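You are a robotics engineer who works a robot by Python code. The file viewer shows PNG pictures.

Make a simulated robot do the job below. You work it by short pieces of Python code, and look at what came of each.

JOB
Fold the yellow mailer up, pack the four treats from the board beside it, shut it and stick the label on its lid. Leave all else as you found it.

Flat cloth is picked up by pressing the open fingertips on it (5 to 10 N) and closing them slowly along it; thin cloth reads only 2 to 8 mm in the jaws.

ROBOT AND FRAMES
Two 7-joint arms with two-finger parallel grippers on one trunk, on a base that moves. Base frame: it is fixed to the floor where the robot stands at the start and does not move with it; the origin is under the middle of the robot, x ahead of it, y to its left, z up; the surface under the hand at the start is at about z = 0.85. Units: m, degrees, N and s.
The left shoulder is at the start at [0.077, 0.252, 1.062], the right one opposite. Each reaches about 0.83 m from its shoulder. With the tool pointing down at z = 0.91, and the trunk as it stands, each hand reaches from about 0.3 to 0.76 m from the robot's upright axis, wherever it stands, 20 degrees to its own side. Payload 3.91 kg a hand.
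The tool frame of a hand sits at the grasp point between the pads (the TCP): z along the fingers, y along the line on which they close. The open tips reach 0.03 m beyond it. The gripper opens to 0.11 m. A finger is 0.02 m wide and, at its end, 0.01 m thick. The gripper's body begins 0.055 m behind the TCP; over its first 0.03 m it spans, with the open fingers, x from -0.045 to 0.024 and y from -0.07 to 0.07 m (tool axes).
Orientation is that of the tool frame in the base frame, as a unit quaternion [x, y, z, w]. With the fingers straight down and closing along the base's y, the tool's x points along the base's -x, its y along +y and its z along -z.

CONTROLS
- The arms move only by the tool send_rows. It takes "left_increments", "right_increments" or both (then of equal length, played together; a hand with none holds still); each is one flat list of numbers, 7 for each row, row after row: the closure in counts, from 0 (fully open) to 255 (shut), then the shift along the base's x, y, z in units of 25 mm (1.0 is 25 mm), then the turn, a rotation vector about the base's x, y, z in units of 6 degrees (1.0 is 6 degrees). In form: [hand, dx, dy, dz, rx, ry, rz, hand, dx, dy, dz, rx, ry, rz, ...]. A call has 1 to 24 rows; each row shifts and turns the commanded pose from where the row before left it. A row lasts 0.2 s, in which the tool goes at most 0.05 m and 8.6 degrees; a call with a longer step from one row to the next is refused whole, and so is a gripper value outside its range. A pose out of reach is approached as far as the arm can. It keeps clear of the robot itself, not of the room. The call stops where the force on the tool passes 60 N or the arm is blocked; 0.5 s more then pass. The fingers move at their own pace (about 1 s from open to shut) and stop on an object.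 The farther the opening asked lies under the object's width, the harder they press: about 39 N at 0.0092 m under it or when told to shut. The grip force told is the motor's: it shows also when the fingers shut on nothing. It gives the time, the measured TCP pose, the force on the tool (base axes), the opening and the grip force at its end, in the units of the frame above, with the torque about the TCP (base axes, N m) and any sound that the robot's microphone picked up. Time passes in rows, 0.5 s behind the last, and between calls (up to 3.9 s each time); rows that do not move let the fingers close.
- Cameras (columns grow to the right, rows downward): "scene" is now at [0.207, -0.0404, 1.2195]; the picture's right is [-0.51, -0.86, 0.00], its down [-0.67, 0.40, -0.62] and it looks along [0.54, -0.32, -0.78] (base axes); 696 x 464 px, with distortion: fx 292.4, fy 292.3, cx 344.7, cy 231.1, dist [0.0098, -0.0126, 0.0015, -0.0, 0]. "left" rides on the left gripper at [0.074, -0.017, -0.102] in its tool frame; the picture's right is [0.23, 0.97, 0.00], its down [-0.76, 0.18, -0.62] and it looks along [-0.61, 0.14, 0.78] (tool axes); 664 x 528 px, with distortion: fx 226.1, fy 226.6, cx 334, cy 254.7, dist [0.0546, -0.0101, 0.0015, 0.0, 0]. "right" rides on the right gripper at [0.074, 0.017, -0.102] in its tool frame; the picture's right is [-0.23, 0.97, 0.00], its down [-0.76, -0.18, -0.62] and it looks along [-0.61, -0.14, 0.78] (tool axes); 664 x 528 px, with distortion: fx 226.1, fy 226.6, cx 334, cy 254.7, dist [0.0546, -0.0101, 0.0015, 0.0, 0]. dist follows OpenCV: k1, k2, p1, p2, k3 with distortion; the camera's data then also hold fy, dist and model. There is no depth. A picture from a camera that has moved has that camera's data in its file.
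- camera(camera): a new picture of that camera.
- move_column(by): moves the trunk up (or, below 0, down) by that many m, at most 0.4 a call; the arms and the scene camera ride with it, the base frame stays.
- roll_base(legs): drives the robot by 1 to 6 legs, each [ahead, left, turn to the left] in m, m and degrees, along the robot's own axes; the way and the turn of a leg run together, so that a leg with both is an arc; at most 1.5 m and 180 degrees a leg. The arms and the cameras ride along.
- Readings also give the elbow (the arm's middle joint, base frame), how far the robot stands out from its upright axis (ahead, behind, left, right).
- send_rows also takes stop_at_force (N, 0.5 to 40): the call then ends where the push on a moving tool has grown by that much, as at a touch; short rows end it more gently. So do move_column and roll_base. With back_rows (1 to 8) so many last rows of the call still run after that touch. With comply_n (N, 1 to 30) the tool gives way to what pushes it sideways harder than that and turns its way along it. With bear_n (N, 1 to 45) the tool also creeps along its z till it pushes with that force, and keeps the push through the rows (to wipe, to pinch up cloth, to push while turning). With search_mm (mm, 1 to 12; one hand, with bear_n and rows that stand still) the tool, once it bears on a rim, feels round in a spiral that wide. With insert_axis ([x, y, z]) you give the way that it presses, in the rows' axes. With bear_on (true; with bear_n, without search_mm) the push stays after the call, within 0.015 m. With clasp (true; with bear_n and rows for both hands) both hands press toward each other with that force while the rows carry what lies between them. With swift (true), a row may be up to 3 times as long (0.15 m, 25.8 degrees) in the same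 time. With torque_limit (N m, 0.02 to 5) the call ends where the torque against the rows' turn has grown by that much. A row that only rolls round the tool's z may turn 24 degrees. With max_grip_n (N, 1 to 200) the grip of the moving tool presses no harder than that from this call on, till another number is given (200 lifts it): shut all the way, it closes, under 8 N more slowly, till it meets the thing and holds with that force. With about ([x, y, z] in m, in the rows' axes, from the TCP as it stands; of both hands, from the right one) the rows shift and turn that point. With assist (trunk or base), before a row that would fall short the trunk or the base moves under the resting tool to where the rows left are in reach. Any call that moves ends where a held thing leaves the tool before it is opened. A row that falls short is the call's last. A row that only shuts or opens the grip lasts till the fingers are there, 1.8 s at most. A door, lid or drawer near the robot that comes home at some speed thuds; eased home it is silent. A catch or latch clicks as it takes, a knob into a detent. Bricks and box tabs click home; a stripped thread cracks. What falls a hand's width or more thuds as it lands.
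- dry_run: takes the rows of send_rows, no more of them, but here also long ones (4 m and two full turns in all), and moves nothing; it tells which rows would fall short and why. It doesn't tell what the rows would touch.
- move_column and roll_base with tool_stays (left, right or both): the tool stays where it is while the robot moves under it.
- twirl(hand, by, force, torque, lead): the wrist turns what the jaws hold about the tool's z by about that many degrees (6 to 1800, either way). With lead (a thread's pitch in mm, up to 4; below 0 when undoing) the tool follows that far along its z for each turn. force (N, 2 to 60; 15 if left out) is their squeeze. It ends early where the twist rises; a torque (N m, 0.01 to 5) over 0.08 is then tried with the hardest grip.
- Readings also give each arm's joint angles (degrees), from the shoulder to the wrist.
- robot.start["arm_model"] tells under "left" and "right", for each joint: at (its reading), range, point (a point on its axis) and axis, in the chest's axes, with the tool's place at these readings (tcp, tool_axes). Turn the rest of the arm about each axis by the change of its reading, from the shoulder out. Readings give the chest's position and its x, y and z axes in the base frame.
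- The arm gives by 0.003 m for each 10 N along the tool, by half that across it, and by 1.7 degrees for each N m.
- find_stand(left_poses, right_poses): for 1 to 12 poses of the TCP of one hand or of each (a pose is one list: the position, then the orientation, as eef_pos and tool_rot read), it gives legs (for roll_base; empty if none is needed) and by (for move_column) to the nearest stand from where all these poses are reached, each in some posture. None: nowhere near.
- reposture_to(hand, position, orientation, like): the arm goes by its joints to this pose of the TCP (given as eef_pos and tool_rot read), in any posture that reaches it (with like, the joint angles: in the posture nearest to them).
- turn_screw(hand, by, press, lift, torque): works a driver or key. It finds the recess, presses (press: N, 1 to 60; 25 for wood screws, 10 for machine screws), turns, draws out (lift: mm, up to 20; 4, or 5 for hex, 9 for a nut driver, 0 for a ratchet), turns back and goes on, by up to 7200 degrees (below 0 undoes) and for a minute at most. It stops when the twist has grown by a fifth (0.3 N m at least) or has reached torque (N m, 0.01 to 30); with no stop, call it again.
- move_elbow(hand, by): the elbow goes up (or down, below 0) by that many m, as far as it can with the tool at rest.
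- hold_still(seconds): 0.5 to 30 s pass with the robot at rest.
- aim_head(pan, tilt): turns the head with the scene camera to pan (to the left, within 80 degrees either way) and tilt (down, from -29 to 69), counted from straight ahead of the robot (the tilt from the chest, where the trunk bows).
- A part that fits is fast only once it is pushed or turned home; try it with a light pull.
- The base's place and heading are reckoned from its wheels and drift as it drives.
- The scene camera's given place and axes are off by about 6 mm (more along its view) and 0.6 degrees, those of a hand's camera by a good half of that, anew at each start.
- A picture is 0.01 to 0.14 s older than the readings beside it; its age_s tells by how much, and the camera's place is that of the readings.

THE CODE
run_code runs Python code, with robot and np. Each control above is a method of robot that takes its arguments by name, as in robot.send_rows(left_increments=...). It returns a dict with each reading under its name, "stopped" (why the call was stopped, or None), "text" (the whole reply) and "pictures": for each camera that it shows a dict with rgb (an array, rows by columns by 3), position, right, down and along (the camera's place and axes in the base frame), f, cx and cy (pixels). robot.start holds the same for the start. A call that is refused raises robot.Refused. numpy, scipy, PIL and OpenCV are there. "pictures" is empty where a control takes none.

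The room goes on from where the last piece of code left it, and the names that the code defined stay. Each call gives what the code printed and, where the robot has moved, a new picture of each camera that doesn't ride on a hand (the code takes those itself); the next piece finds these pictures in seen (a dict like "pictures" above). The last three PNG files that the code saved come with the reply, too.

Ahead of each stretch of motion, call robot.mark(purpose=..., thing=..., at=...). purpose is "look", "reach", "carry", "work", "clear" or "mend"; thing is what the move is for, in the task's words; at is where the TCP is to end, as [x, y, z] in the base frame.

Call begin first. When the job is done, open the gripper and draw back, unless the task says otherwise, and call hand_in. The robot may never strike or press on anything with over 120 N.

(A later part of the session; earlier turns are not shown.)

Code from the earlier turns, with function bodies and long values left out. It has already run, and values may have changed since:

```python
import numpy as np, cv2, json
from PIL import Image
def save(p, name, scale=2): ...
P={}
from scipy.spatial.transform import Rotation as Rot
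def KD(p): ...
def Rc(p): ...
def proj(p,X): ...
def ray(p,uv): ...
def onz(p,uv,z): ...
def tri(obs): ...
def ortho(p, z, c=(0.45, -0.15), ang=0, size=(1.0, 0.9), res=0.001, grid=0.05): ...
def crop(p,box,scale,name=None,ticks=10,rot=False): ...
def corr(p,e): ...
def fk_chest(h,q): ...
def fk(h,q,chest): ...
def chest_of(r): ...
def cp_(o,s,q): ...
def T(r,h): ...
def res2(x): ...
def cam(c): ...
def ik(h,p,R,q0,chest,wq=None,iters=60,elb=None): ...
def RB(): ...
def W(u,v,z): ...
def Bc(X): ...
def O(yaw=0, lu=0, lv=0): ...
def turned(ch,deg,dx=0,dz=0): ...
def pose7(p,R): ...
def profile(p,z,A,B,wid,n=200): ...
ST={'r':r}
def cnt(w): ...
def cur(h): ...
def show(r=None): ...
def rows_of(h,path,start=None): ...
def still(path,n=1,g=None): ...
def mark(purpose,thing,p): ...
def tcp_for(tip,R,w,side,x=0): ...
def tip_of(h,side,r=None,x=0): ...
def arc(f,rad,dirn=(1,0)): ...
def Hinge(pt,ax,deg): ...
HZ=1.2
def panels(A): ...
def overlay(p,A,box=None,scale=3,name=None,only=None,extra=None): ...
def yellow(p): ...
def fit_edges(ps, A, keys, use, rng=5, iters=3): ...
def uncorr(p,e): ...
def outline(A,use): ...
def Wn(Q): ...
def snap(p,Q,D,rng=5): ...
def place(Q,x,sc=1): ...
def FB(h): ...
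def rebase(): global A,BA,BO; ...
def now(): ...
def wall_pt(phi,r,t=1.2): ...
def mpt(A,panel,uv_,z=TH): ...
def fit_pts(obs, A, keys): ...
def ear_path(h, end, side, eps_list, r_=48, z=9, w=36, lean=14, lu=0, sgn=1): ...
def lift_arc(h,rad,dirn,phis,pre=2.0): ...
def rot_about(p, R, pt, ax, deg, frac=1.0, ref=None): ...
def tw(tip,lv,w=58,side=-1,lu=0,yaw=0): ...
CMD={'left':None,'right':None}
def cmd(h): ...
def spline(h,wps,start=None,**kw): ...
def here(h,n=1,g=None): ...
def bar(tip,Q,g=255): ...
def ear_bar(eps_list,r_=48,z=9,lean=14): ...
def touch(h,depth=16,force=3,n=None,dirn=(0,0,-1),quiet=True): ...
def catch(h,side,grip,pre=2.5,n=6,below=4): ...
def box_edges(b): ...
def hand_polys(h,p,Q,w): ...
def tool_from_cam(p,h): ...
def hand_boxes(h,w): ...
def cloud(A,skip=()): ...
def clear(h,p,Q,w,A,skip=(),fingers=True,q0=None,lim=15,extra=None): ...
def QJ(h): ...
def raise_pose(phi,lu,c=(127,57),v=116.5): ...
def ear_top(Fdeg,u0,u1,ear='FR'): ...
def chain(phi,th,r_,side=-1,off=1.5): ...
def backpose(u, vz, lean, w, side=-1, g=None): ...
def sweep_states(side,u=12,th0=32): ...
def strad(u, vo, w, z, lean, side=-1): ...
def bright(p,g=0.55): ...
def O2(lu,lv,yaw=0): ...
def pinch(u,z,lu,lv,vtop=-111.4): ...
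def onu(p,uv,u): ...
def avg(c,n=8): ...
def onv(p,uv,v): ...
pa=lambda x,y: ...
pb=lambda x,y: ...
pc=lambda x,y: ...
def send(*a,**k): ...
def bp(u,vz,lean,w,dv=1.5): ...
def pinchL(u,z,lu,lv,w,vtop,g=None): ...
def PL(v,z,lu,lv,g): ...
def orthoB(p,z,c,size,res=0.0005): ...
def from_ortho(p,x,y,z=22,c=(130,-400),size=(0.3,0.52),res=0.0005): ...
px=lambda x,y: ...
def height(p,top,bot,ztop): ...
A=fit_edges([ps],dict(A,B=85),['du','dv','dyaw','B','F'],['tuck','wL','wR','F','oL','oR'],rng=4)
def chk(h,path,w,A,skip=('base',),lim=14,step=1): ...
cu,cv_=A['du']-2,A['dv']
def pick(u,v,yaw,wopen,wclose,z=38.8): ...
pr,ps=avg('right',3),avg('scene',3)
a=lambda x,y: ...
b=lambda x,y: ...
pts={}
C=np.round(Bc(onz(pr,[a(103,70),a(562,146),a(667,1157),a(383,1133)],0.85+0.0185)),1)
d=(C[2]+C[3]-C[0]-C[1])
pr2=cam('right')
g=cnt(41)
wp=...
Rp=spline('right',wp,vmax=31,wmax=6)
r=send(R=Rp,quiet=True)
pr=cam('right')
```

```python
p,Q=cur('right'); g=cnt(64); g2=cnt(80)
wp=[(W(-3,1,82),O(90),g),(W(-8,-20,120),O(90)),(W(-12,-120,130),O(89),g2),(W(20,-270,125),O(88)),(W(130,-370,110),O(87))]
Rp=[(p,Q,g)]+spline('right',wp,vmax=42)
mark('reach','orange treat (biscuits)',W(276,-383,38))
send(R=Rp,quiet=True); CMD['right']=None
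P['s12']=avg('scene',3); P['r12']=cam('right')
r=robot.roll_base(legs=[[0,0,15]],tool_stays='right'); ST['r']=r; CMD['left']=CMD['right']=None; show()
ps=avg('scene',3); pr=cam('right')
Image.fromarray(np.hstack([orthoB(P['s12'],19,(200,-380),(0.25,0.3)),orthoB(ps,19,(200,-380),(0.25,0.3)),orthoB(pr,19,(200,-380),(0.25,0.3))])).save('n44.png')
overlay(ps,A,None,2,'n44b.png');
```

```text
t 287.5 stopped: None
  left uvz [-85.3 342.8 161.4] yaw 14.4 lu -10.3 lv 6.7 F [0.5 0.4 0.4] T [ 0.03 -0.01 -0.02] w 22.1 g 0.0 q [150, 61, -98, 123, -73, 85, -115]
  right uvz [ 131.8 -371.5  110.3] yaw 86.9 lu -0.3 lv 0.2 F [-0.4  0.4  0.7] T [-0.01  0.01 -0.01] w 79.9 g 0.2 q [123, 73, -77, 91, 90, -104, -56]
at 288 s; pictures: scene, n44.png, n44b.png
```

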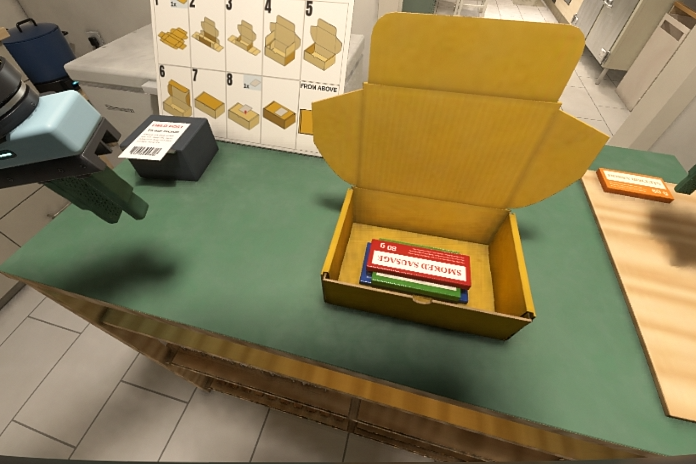

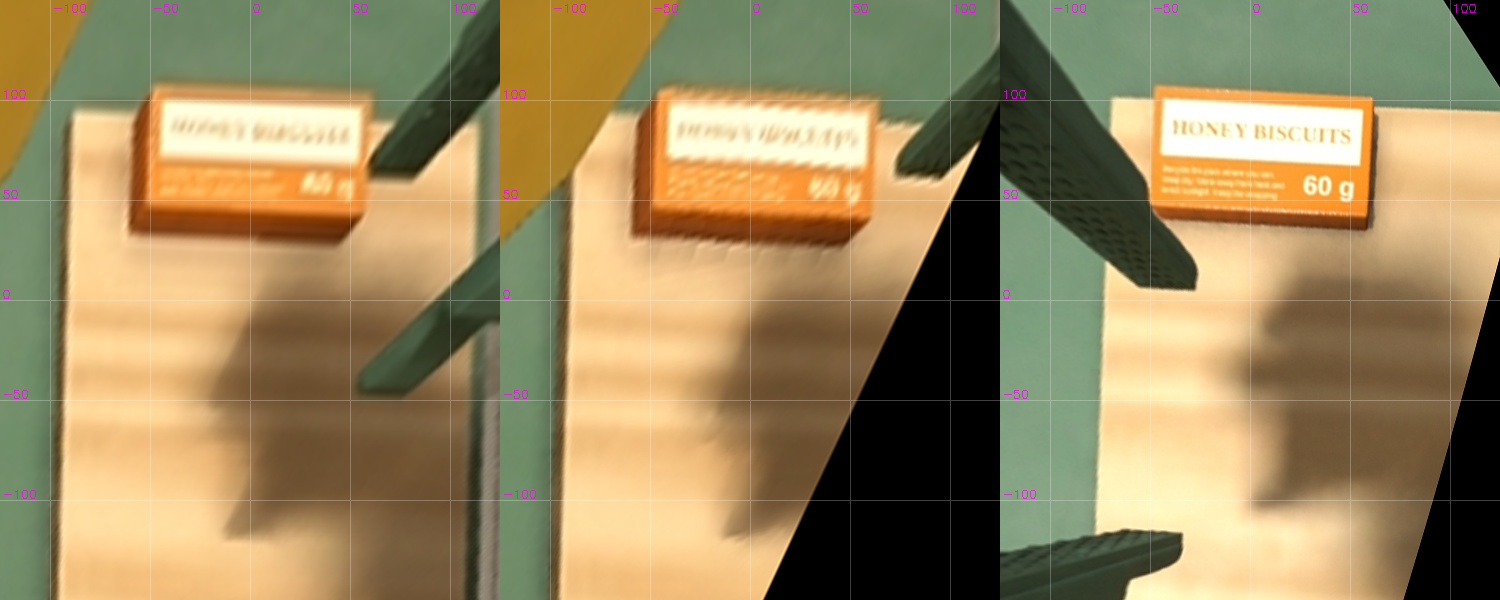

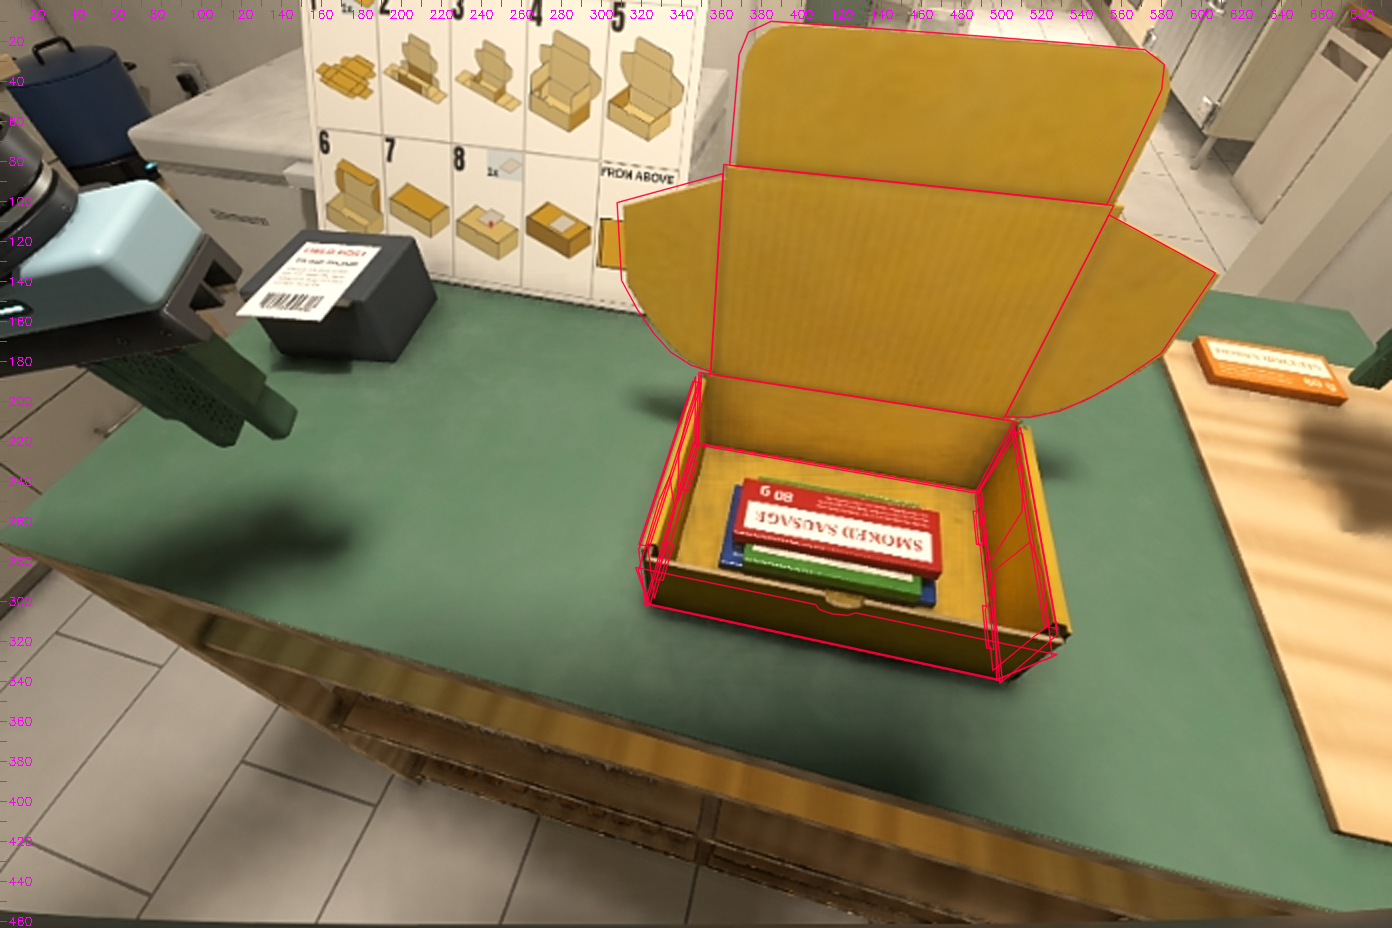

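```python
wp=[(W(235,-384,88),O(87.2),cnt(78)),(W(274.5,-385.5,66),O(87.2)),(W(274.5,-385.5,55),O(87.2))]
Rp=spline('right',wp,n=7)
send(R=Rp,dry=True)
send(R=Rp); CMD['right']=None
pr=cam('right')
Image.fromarray(orthoB(pr,19,(274.5,-385.5),(0.18,0.14),0.00025)).save('n45.png')
```

```text
dry 7 rows: every row is in reach
t 289.3 stopped: None
  left uvz [-85.  341.4 162.6] yaw 14.4 lu -10.3 lv 6.6 F [ 0.3 -0.8 -0.1] T [ 0.02  0.01 -0.01] w 22.1 g 0.1 q [150, 61, -97, 123, -73, 86, -115]
  right uvz [ 273.8 -385.9   54.6] yaw 87.3 lu -0.1 lv -0.1 F [ 0.8  0.1 -0.4] T [ 0.02 -0.03  0.02] w 78.1 g 0.1 q [120, 46, -76, 38, 79, -97, -83]
  > right joints allow a turn about the tool's z of: [250.0, -90.0]
at 289 s; pictures: scene, n45.png
```

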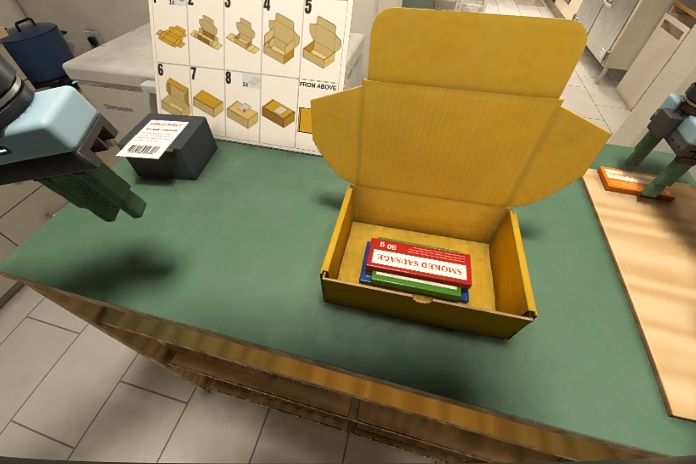

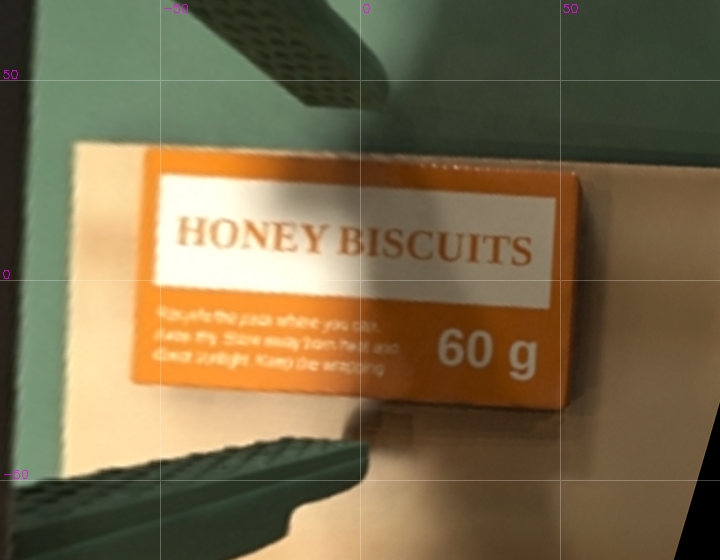

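```python
A.update(F=85,B=84,du=-0.5,dv=0)
send(R=spline('right',[(W(275,-384.5,43),O(86.6))],n=2,smooth=False),quiet=True)
touch('right',depth=9,force=2.5,n=3)
r=send(R=here('right',2,cnt(51)))
g=cnt(51)
wp=[(W(262,-384,72),O(87),g),(W(150,-365,112),O(88)),(W(20,-280,128),O(89)),(W(-10,-170,132),O(90)),(W(cu,-50,128),O(90)),(W(cu,cv_-5,110),O(90)),(W(cu,cv_,92),O(90)),(W(cu,cv_,75),O(90))]
Rp=spline('right',wp,vmax=33,wmax=6)
chk('right',Rp,59,A,lim=20); send(R=Rp,dry=True)
crop(bright(cam('right'),0.8),(200,70,440,310),3,'n46.png');
```

```text
touch right [ 275.8 -383.7   38.6] [ 0.3 -0.4  0.1] stopped in row 3 (
t 292.4 stopped: None
  left uvz [-84.9 341.8 162.4] yaw 14.4 lu -10.3 lv 6.6 F [ 0.2  0.7 -0.3] T [0.03 0.   0.03] w 22.1 g 0.1 q [150, 61, -97, 123, -73, 86, -115]
  right uvz [ 275.4 -384.4   38.9] yaw 86.4 lu -0.0 lv -0.0 F [ 0.4 -0.7 -0.2] T [-0.01 -0.03 -0.06] w 58.9 g 30.9 q [119, 45, -76, 37, 79, -95, -83]
  > right joints allow a turn about the tool's z of: [250.0, -90.0]
right close: [] q_end [120, 32, -79, 115, 93, -100, 6]
dry 24 rows: every row is in reach
at 292 s; pictures: scene, n46.png
```

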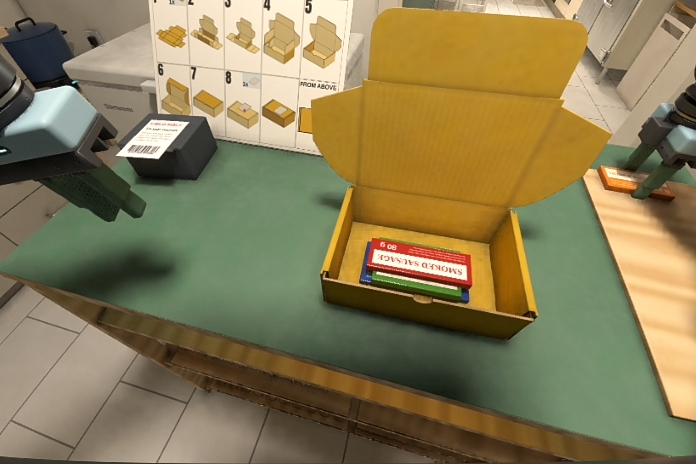

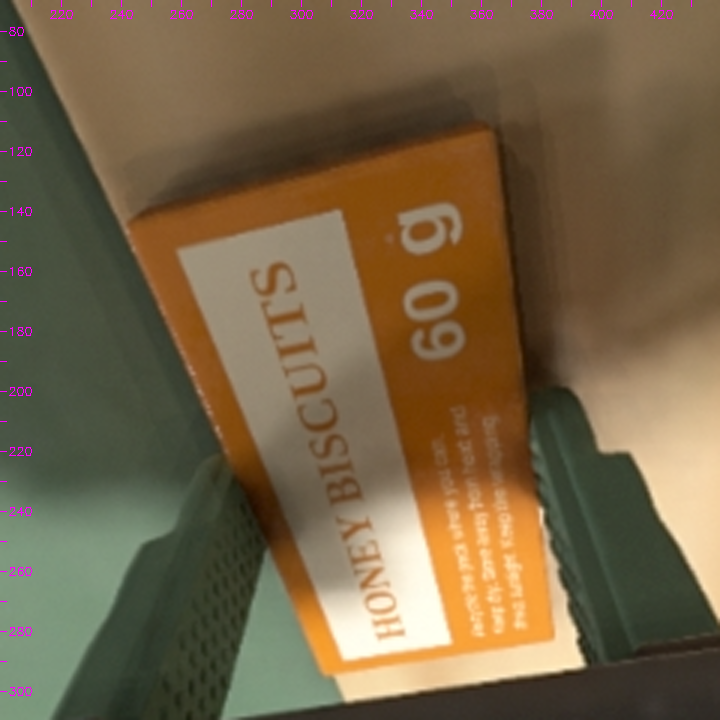

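```python
mark('carry','orange treat (biscuits) into the mailer',W(cu,cv_,68))
r=send(R=Rp,quiet=True); print(r['right_grip_width'],r['right_grasp_force'],r['stopped'])
pr=cam('right')
if not r['stopped']: touch('right',depth=13,force=3,n=4)
ps=avg('scene',3); P['s13']=ps
Image.fromarray(cv2.resize(bright(pr,0.8)['rgb'][:340],None,fx=1.5,fy=1.5,interpolation=cv2.INTER_CUBIC)).save('n47.png')
crop(ps,(105,100,230,190),9,'n47b.png'); crop(P['cardfull'],(0,0,260,175),6,'n47c.png',ticks=0);
```

```text
0.0589 31.1 None
touch right [-3.4  1.8 66.6] [0.5 0.2 0.9] stopped in row 4 (
at 299 s; pictures: scene, n47.png, n47b.png, n47c.png
```

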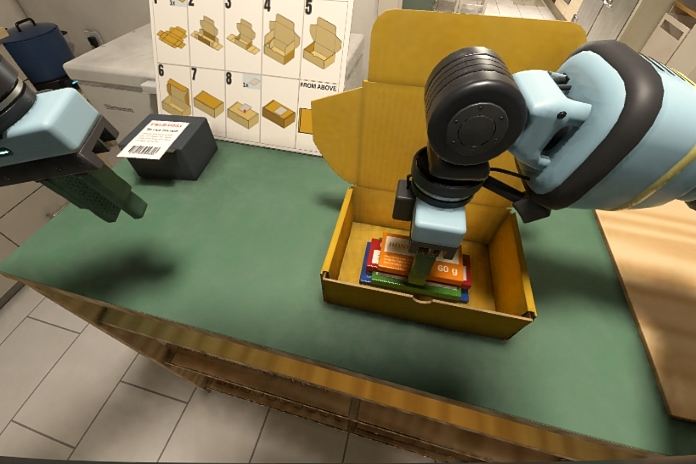

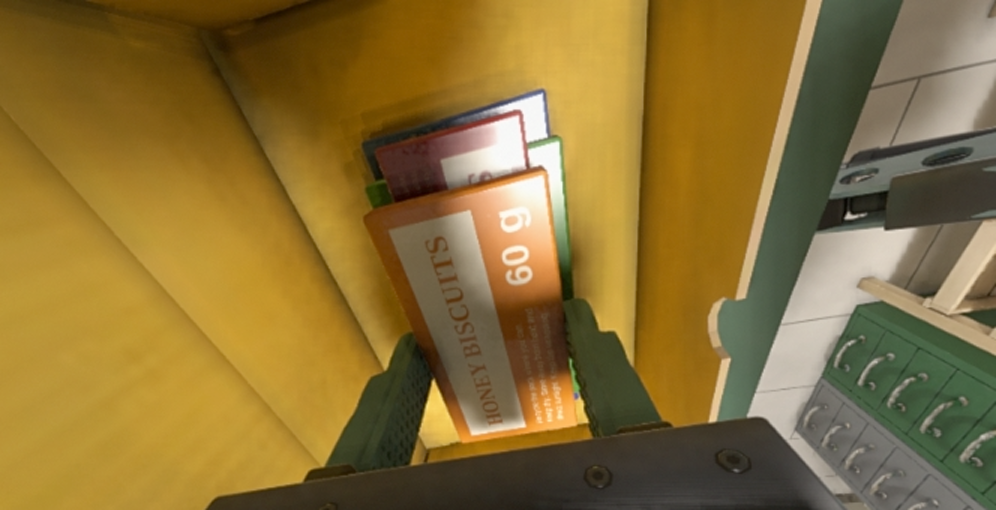

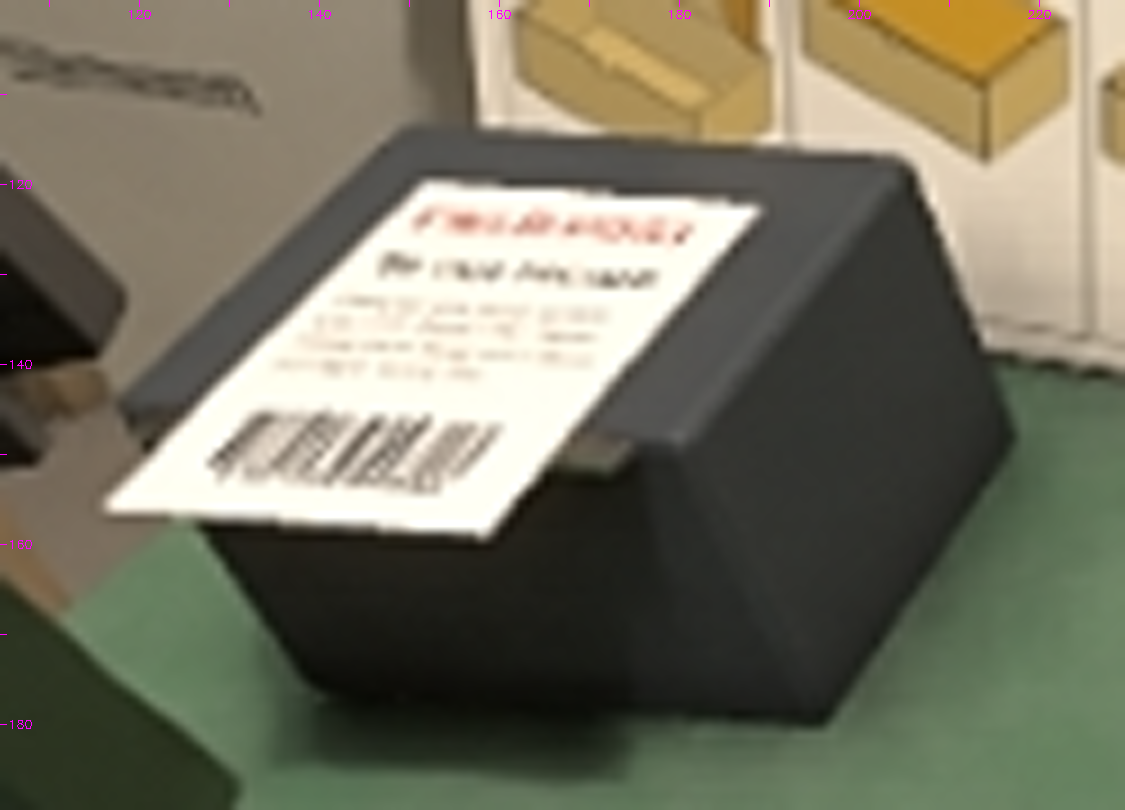

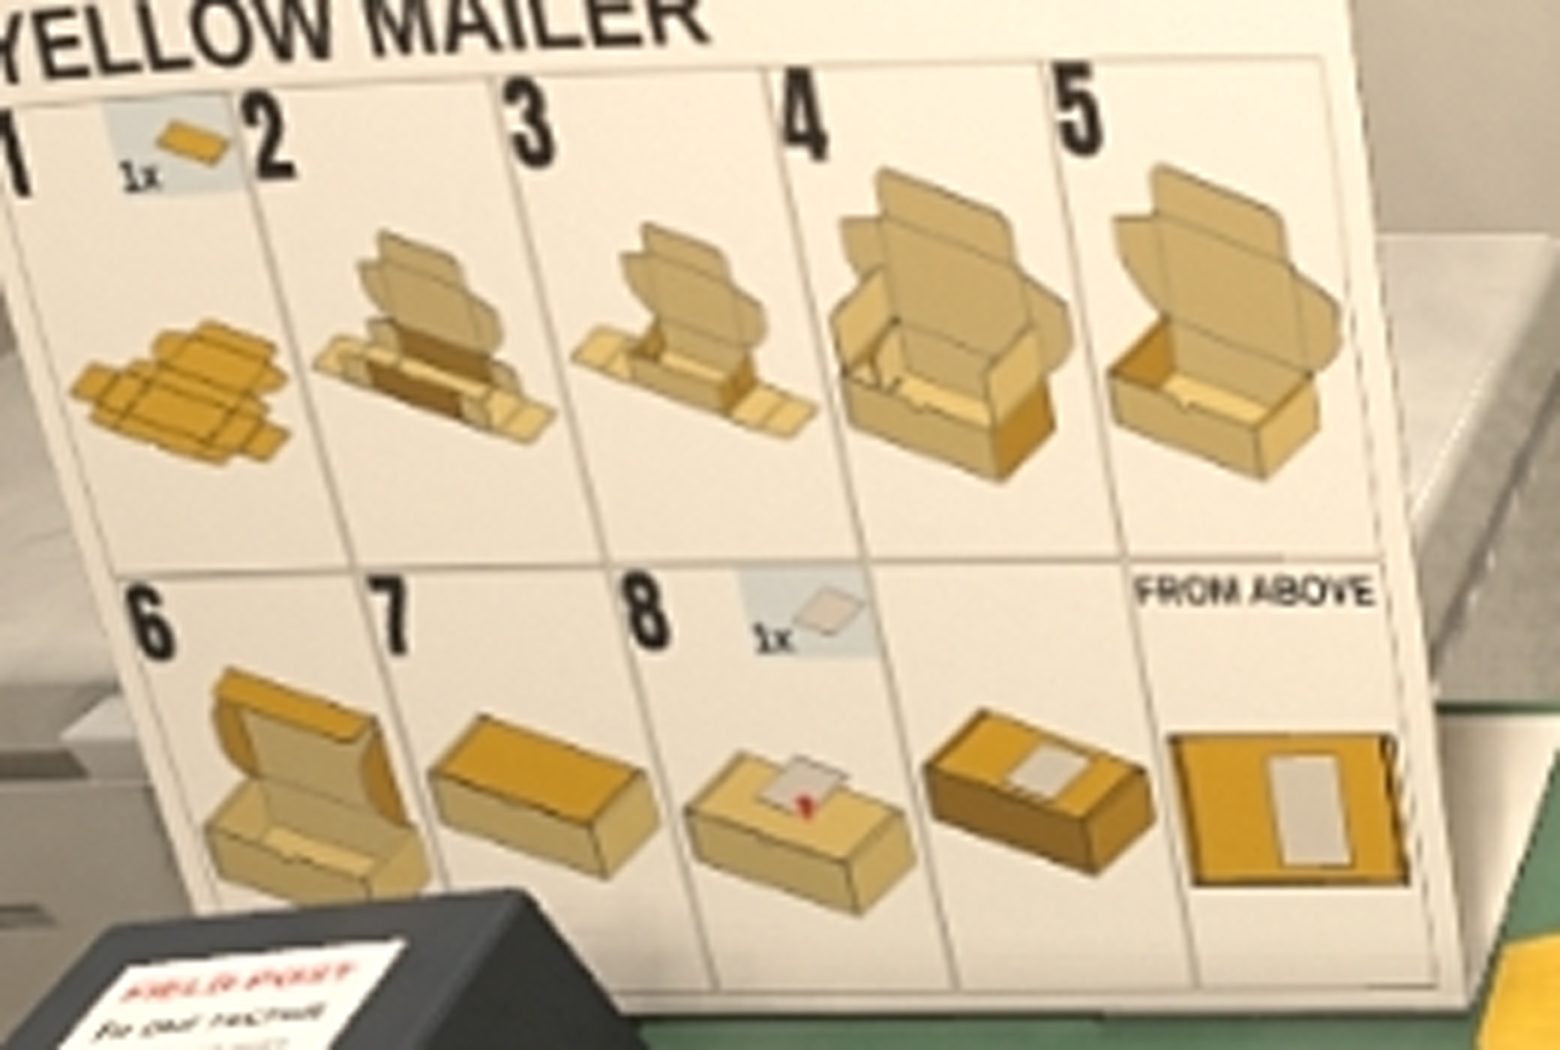

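```python
def wingpose(s,A,th,a=122,d=50,psi=30,back=0,flip=False):
    n='L' if s>0 else 'R'; M=panels(dict(A,**{'w'+n:th}))['w'+n][0]
    ea=M[:3,0]; ew=M[:3,1]*s; P0=(M@np.array([151.5+a,s*(106.5+d),HZ,1]))[:3]
    c,sn=np.cos(np.radians(psi)),np.sin(np.radians(psi)); t=c*ea+sn*ew; x=(c*ew-sn*ea)*(-1 if flip else 1); z=-t; y=np.cross(z,x)
    return W(*(P0+back*t)),RB()@np.c_[x,y,z]
# chest as it will be after turning back
def chest_turned(deg):
    r=dict(ST['r']); c=np.array(r['robot x, y, heading'][:2]+[0]); Rz=Rot.from_euler('z',deg,degrees=True).as_matrix()
    r['chest position']=list(c+Rz@(np.array(r['chest position'])-c)); r['chest axes']=[list(Rz@np.array(a)) for a in r['chest axes']]; return chest_of(r)
ch=chest_turned(-15)
for h,s,fl,q in (('left',1,True,np.array([150,55,-96,100,-73,86,-20.])),('right',-1,False,np.array([140,50,-90,95,90,-90,-20.]))):
    for th,back in [(0,45),(0,0),(30,0),(60,0),(92,0),(92,40)]:
        p,Q=wingpose(s,A,th,back=back,flip=fl)
        q,ep,er,_=ik(h,p,Q,q,ch,wq=q,iters=100)
        c,_=clear(h,p,Q,20,dict(A,wL=th,wR=th),skip=('base','wL','wR'),lim=25)
        print(h,th,back,np.round(Bc(p)),np.round(q).astype(int).tolist(),round(ep*1000,1),c[:2])
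```

```text
left 0 45 [102. 178. 236.] [141, 43, -87, 81, -53, 90, -42] 0.0 []
left 0 0 [ 98. 156. 197.] [137, 43, -88, 86, -55, 84, -40] 0.0 []
left 30 0 [ 73. 149. 200.] [144, 48, -92, 104, -67, 73, 0] 0.0 []
left 60 0 [ 55. 131. 201.] [151, 45, -96, 113, -80, 74, 43] 0.0 []
left 92 0 [ 48. 104. 202.] [157, 32, -102, 112, -84, 83, 82] 0.0 [(24.4, 'tip1', 'lid')]
left 92 40 [ 32. 104. 239.] [160, 32, -99, 111, -80, 86, 81] 0.0 []
right 0 45 [ 100. -180.  236.] [133, 36, -75, 76, 120, -96, -42] 0.0 []
right 0 0 [  96. -157.  197.] [129, 36, -76, 81, 118, -91, -40] 0.0 []
right 30 0 [  71. -150.  200.] [133, 43, -79, 100, 107, -80, -1] 0.0 []
right 60 0 [  53. -132.  201.] [139, 40, -83, 110, 95, -81, 41] 0.0 []
right 92 0 [  46. -105.  202.] [145, 29, -88, 109, 89, -91, 80] 0.0 [(24.5, 'tip1', 'lid')]
right 92 40 [  30. -104.  239.] [149, 29, -86, 108, 94, -95, 80] 0.0 []
at 299 s; pictures: none, as the robot has not moved
```

```python
def pre_turn(p,Q,deg=15):
    c=np.array(ST['r']['robot x, y, heading'][:2]+[0]); Rz=Rot.from_euler('z',deg,degrees=True).as_matrix(); return c+Rz@(p-c),Rz@Q
p,Q=cur('right'); g=cnt(74)
QL=wingpose(1,A,0,flip=True)[1]; QR=wingpose(-1,A,0)[1]
Rp=[(p,Q,g)]*2+spline('right',[(W(-4,1,100),O(90),g),(W(-8,-25,140),O(93,0,-3)),pre_turn(W(-35,-225,190),O(90,0,-14))+(cnt(34),)],n=9)
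Lp=spline('left',[pre_turn(W(15,255,235),QL)+(cnt(34),)],n=14,wmax=8.2)
send(L=Lp,R=Rp,dry=True)
mark('clear','orange treat (biscuits)',Rp[-1][0])
send(L=Lp,R=Rp,quiet=True)
mark('reach','wings of the mailer lid',W(-35,-225,190))
r=robot.roll_base(legs=[[0,0,-15]]); ST['r']=r; CMD['left']=CMD['right']=None; show()
ps=avg('scene',3)
B=fit_edges([ps],dict(A),['du','dv','dyaw','B'],['tuck','wL','wR','F','oL','oR'],rng=4)
overlay(ps,B,(120,0,560,340),3,'n48.png');
```

```text
dry 14 rows: every row is in reach
t 303.5 stopped: None
  left uvz [ 18.  252.1 234.9] yaw 89.2 lu 6.4 lv 30.0 F [-0.6 -0.2  1.2] T [-0.   -0.02  0.02] w 34.2 g 0.0 q [153, 62, -98, 101, -46, 89, -42]
  right uvz [ -35.  -228.3  190.1] yaw 89.3 lu 0.2 lv -14.1 F [-0.1 -0.6  0.3] T [ 0.03  0.01 -0.03] w 34.2 g 0.1 q [125, 53, -64, 115, 112, -102, -24]
{'du': -1.94, 'dv': 1.42, 'dyaw': -0.7, 'B': 83.37} n 220 med 0.67
at 304 s; pictures: scene, n48.png
```

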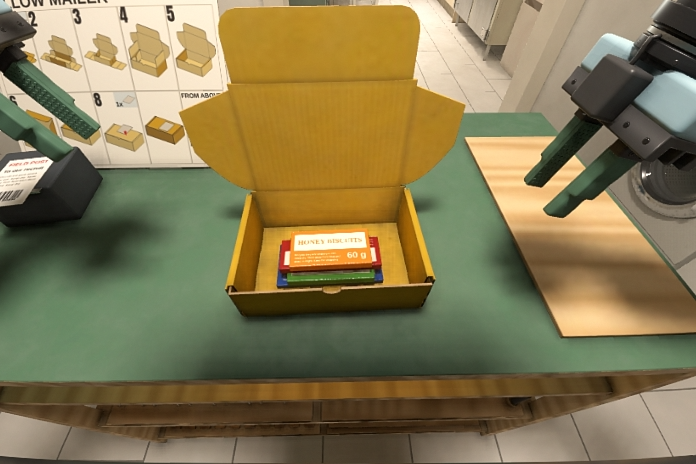

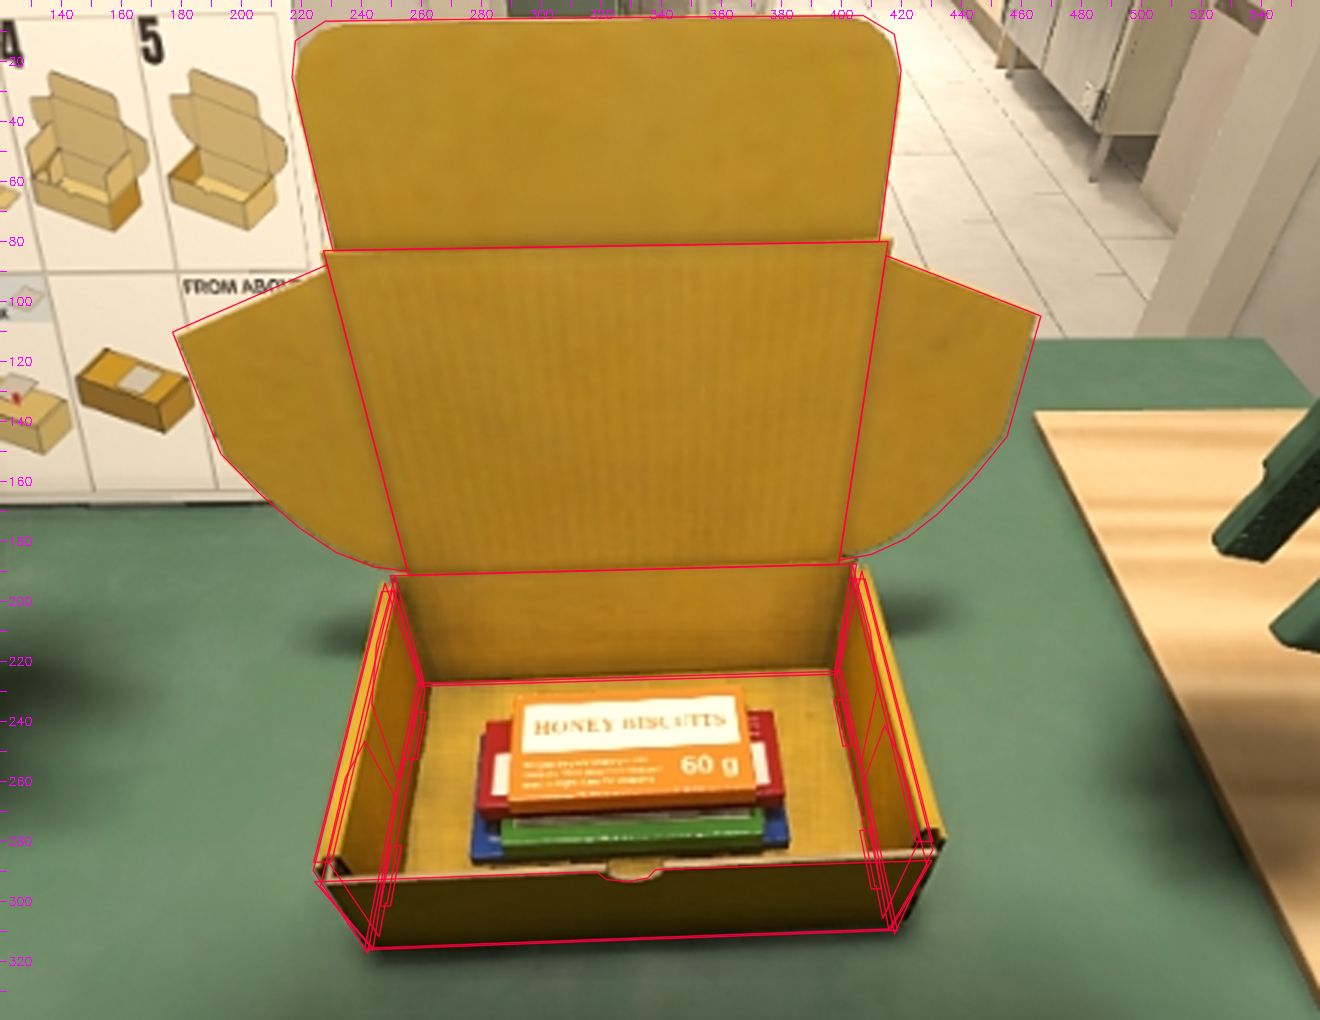

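```python
P['s14']=ps; A=B
g=cnt(34)
Lp=spline('left',[wingpose(1,A,0,back=75,flip=True)+(g,),wingpose(1,A,0,back=44,flip=True)],n=7)
Rp=spline('right',[(W(40,-228,245),O(90,3,-24),g),wingpose(-1,A,0,back=75),wingpose(-1,A,0,back=44)],n=7)
mark('reach','wings of the mailer lid',wingpose(-1,A,0)[0])
send(L=Lp,R=Rp); CMD['left']=CMD['right']=None
pl,pr=cam('left'),cam('right')
BL=fit_edges([pl],dict(A),['du','dv','B'],['tuck','wL','lid','oL'],rng=8)
BR=fit_edges([pr],dict(A),['du','dv','B'],['tuck','wR','lid','oR'],rng=8)
Image.fromarray(np.hstack([overlay(pl,A,(100,0,560,330),2),overlay(pr,A,(100,0,560,330),2)])).save('n49.png')
```

```text
t 305.3 stopped: None
  left uvz [103.1 178.  233.9] yaw 89.0 lu 7.2 lv 29.9 F [0.3 0.1 0.2] T [ 0.02 -0.03 -0.01] w 34.2 g 0.0 q [144, 43, -94, 81, -49, 88, -44]
  right uvz [ 102.  -178.6  234.2] yaw 89.6 lu 6.5 lv -30.2 F [0.7 0.3 0.1] T [ 0.02  0.02 -0.02] w 34.2 g 0.0 q [126, 33, -63, 75, 113, -102, -39]
  > left joints allow a turn about the tool's z of: [130.0, -230.0]
  > right joints allow a turn about the tool's z of: [220.0, -130.0]
{'du': 4.86, 'dv': -9.29, 'B': 86.17} n 38 med 0.45
{'du': 3.8, 'dv': -2.0, 'B': 87.15} n 129 med 0.84
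at 305 s; pictures: scene, n49.png
```

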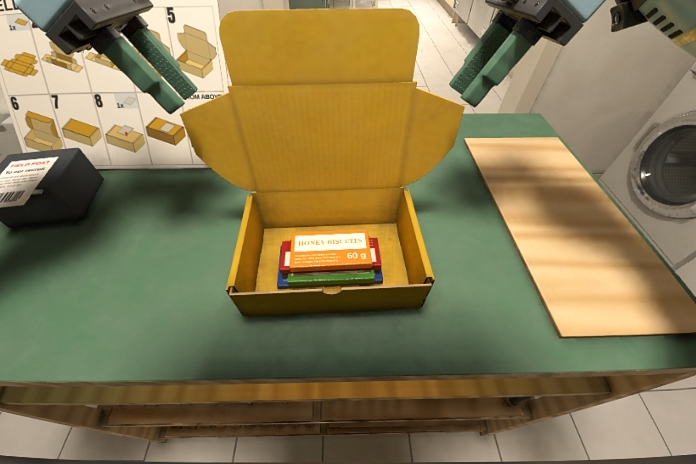

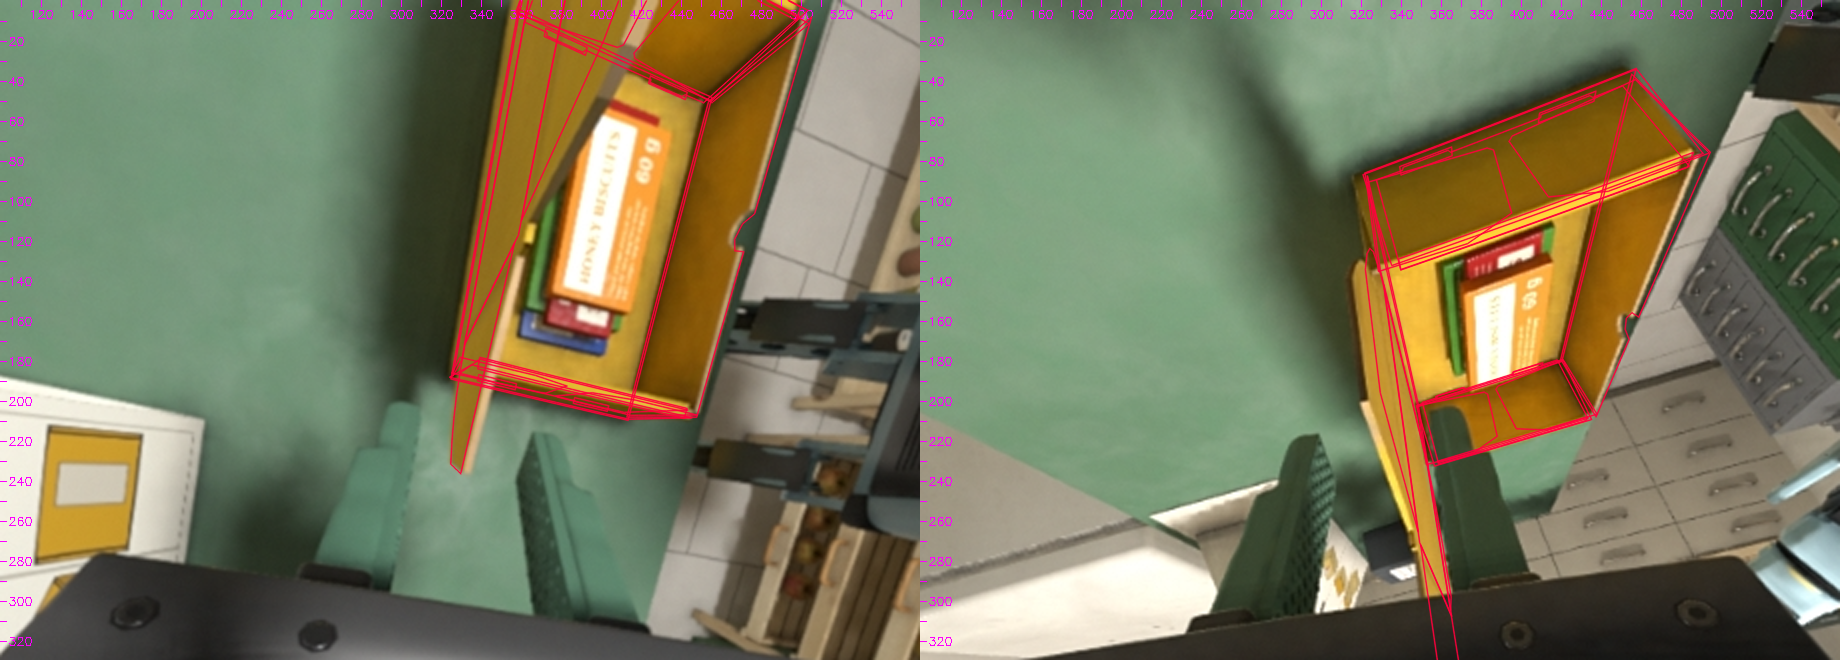

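```python
A.update(dyaw=0.35,du=-1.9,dv=0.8)
g=cnt(34)
Lp=spline('left',[wingpose(1,A,0,flip=True)+(g,)],n=3); Rp=spline('right',[wingpose(-1,A,0)+(g,)],n=3)
Lp=Lp+still(Lp,2,253)[-2:]; Rp=Rp+still(Rp,2,253)[-2:]
send(L=Lp,R=Rp)
ths=[3,9,16,24,32,40,48]
Lp=[wingpose(1,A,t,flip=True)+(253,) for t in ths]; Rp=[wingpose(-1,A,t)+(253,) for t in ths]
ok=ST['r']['left_grip_width']>0.0015 and ST['r']['right_grip_width']>0.0015
print(ok)
if ok:
    mark('work','wings of the mailer lid: fold them in',wingpose(-1,A,92)[0])
    send(L=Lp,R=Rp)
pl,pr,ps=cam('left'),cam('right'),cam('scene'); B=dict(A,wL=48,wR=48)
Image.fromarray(np.hstack([overlay(pl,B,(100,0,560,330),2),overlay(pr,B,(100,0,560,330),2)])).save('n50.png')
```

```text
t 307.2 stopped: None
  left uvz [ 96.3 160.7 196.6] yaw 90.5 lu 6.2 lv 30.3 F [-0.9  1.5 -0.1] T [-0.05 -0.04  0.  ] w 2.3 g 38.9 q [141, 44, -94, 88, -52, 82, -41]
  right uvz [  96.3 -154.4  196. ] yaw 90.0 lu 6.4 lv -30.2 F [ 0.5 -1.4 -0.7] T [ 0.09 -0.05 -0.05] w 2.1 g 38.9 q [122, 33, -63, 80, 110, -98, -37]
  > left joints allow a turn about the tool's z of: [140.0, -230.0]
  > right joints allow a turn about the tool's z of: [220.0, -130.0]
True
t 309.1 stopped: None
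  left uvz [ 60.9 141.3 200.2] yaw 139.0 lu -17.4 lv 20.2 F [ 0.6  2.2 -0.3] T [ 0.09  0.   -0.01] w 2.3 g 39.0 q [152, 48, -99, 112, -74, 70, 27]
  right uvz [  59.9 -139.2  203.2] yaw 42.0 lu -16.8 lv -20.5 F [ 0.2 -3.  -0.5] T [-0.02 -0.05 -0.06] w 2.1 g 39.0 q [129, 40, -71, 106, 96, -86, 24]
  > left joints allow a turn about the tool's z of: [200.0, -150.0]
  > right joints allow a turn about the tool's z of: [150.0, -190.0]
at 309 s; pictures: scene, n50.png
```

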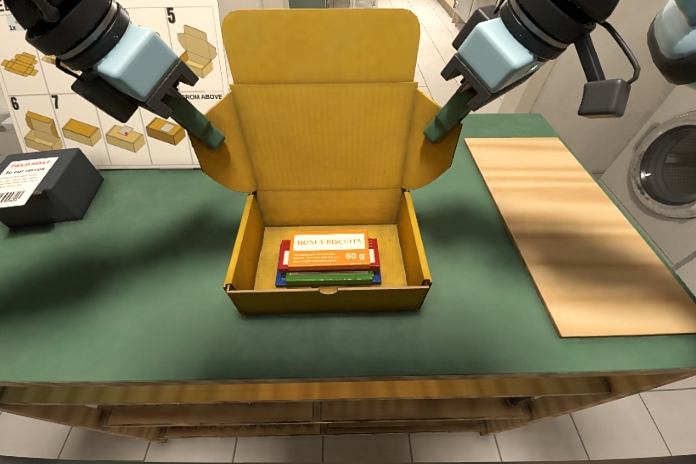

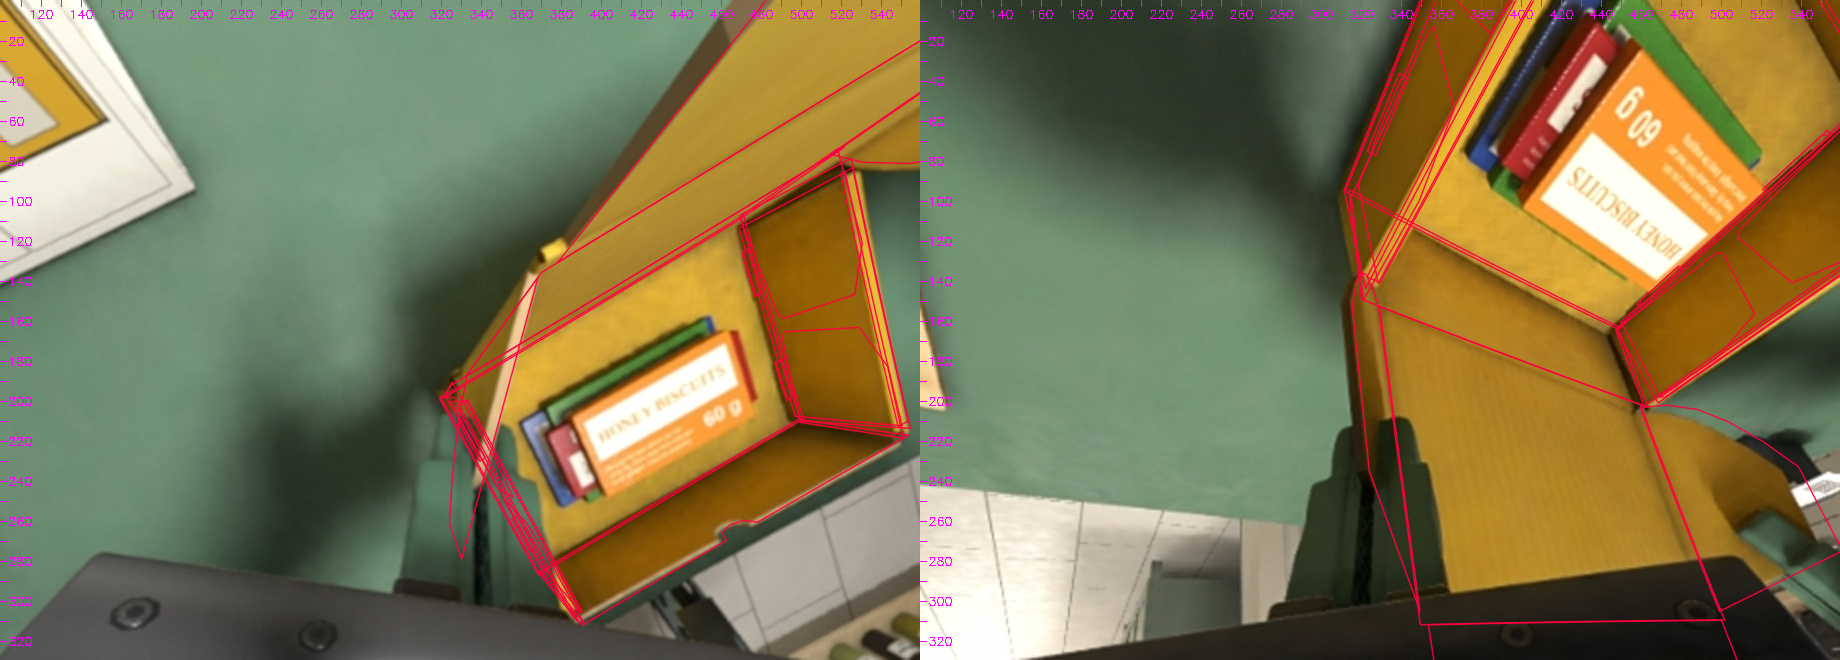

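```python
ths=[54,62,70,78,86,93,97]
Lp=[wingpose(1,A,t,flip=True)+(253,) for t in ths]; Rp=[wingpose(-1,A,t)+(253,) for t in ths]
send(L=Lp,R=Rp)
pl,pr,ps=cam('left'),cam('right'),cam('scene'); B=dict(A,wL=97,wR=97)
Image.fromarray(np.hstack([overlay(pl,B,(100,0,560,330),2),overlay(pr,B,(100,0,560,330),2)])).save('n51.png')
overlay(ps,B,(120,0,560,340),3,'n51b.png');
```

```text
t 311.0 stopped: None
  left uvz [ 47.2 101.6 202.8] yaw -172.2 lu -23.6 lv -4.4 F [ 0.2  1.9 -0.4] T [-0.08  0.09  0.03] w 2.3 g 38.9 q [153, 31, -96, 111, -86, 91, 89]
  right uvz [ 47.1 -98.9 204.1] yaw -6.9 lu -23.1 lv 3.8 F [-0.1 -1.8 -3.4] T [-0.08  0.03  0.01] w 2.1 g 39.1 q [138, 26, -80, 106, 85, -101, 83]
  > left joints allow a turn about the tool's z of: [260.0, -80.0]
  > right joints allow a turn about the tool's z of: [90.0, -250.0]
at 311 s; pictures: scene, n51.png, n51b.png
```

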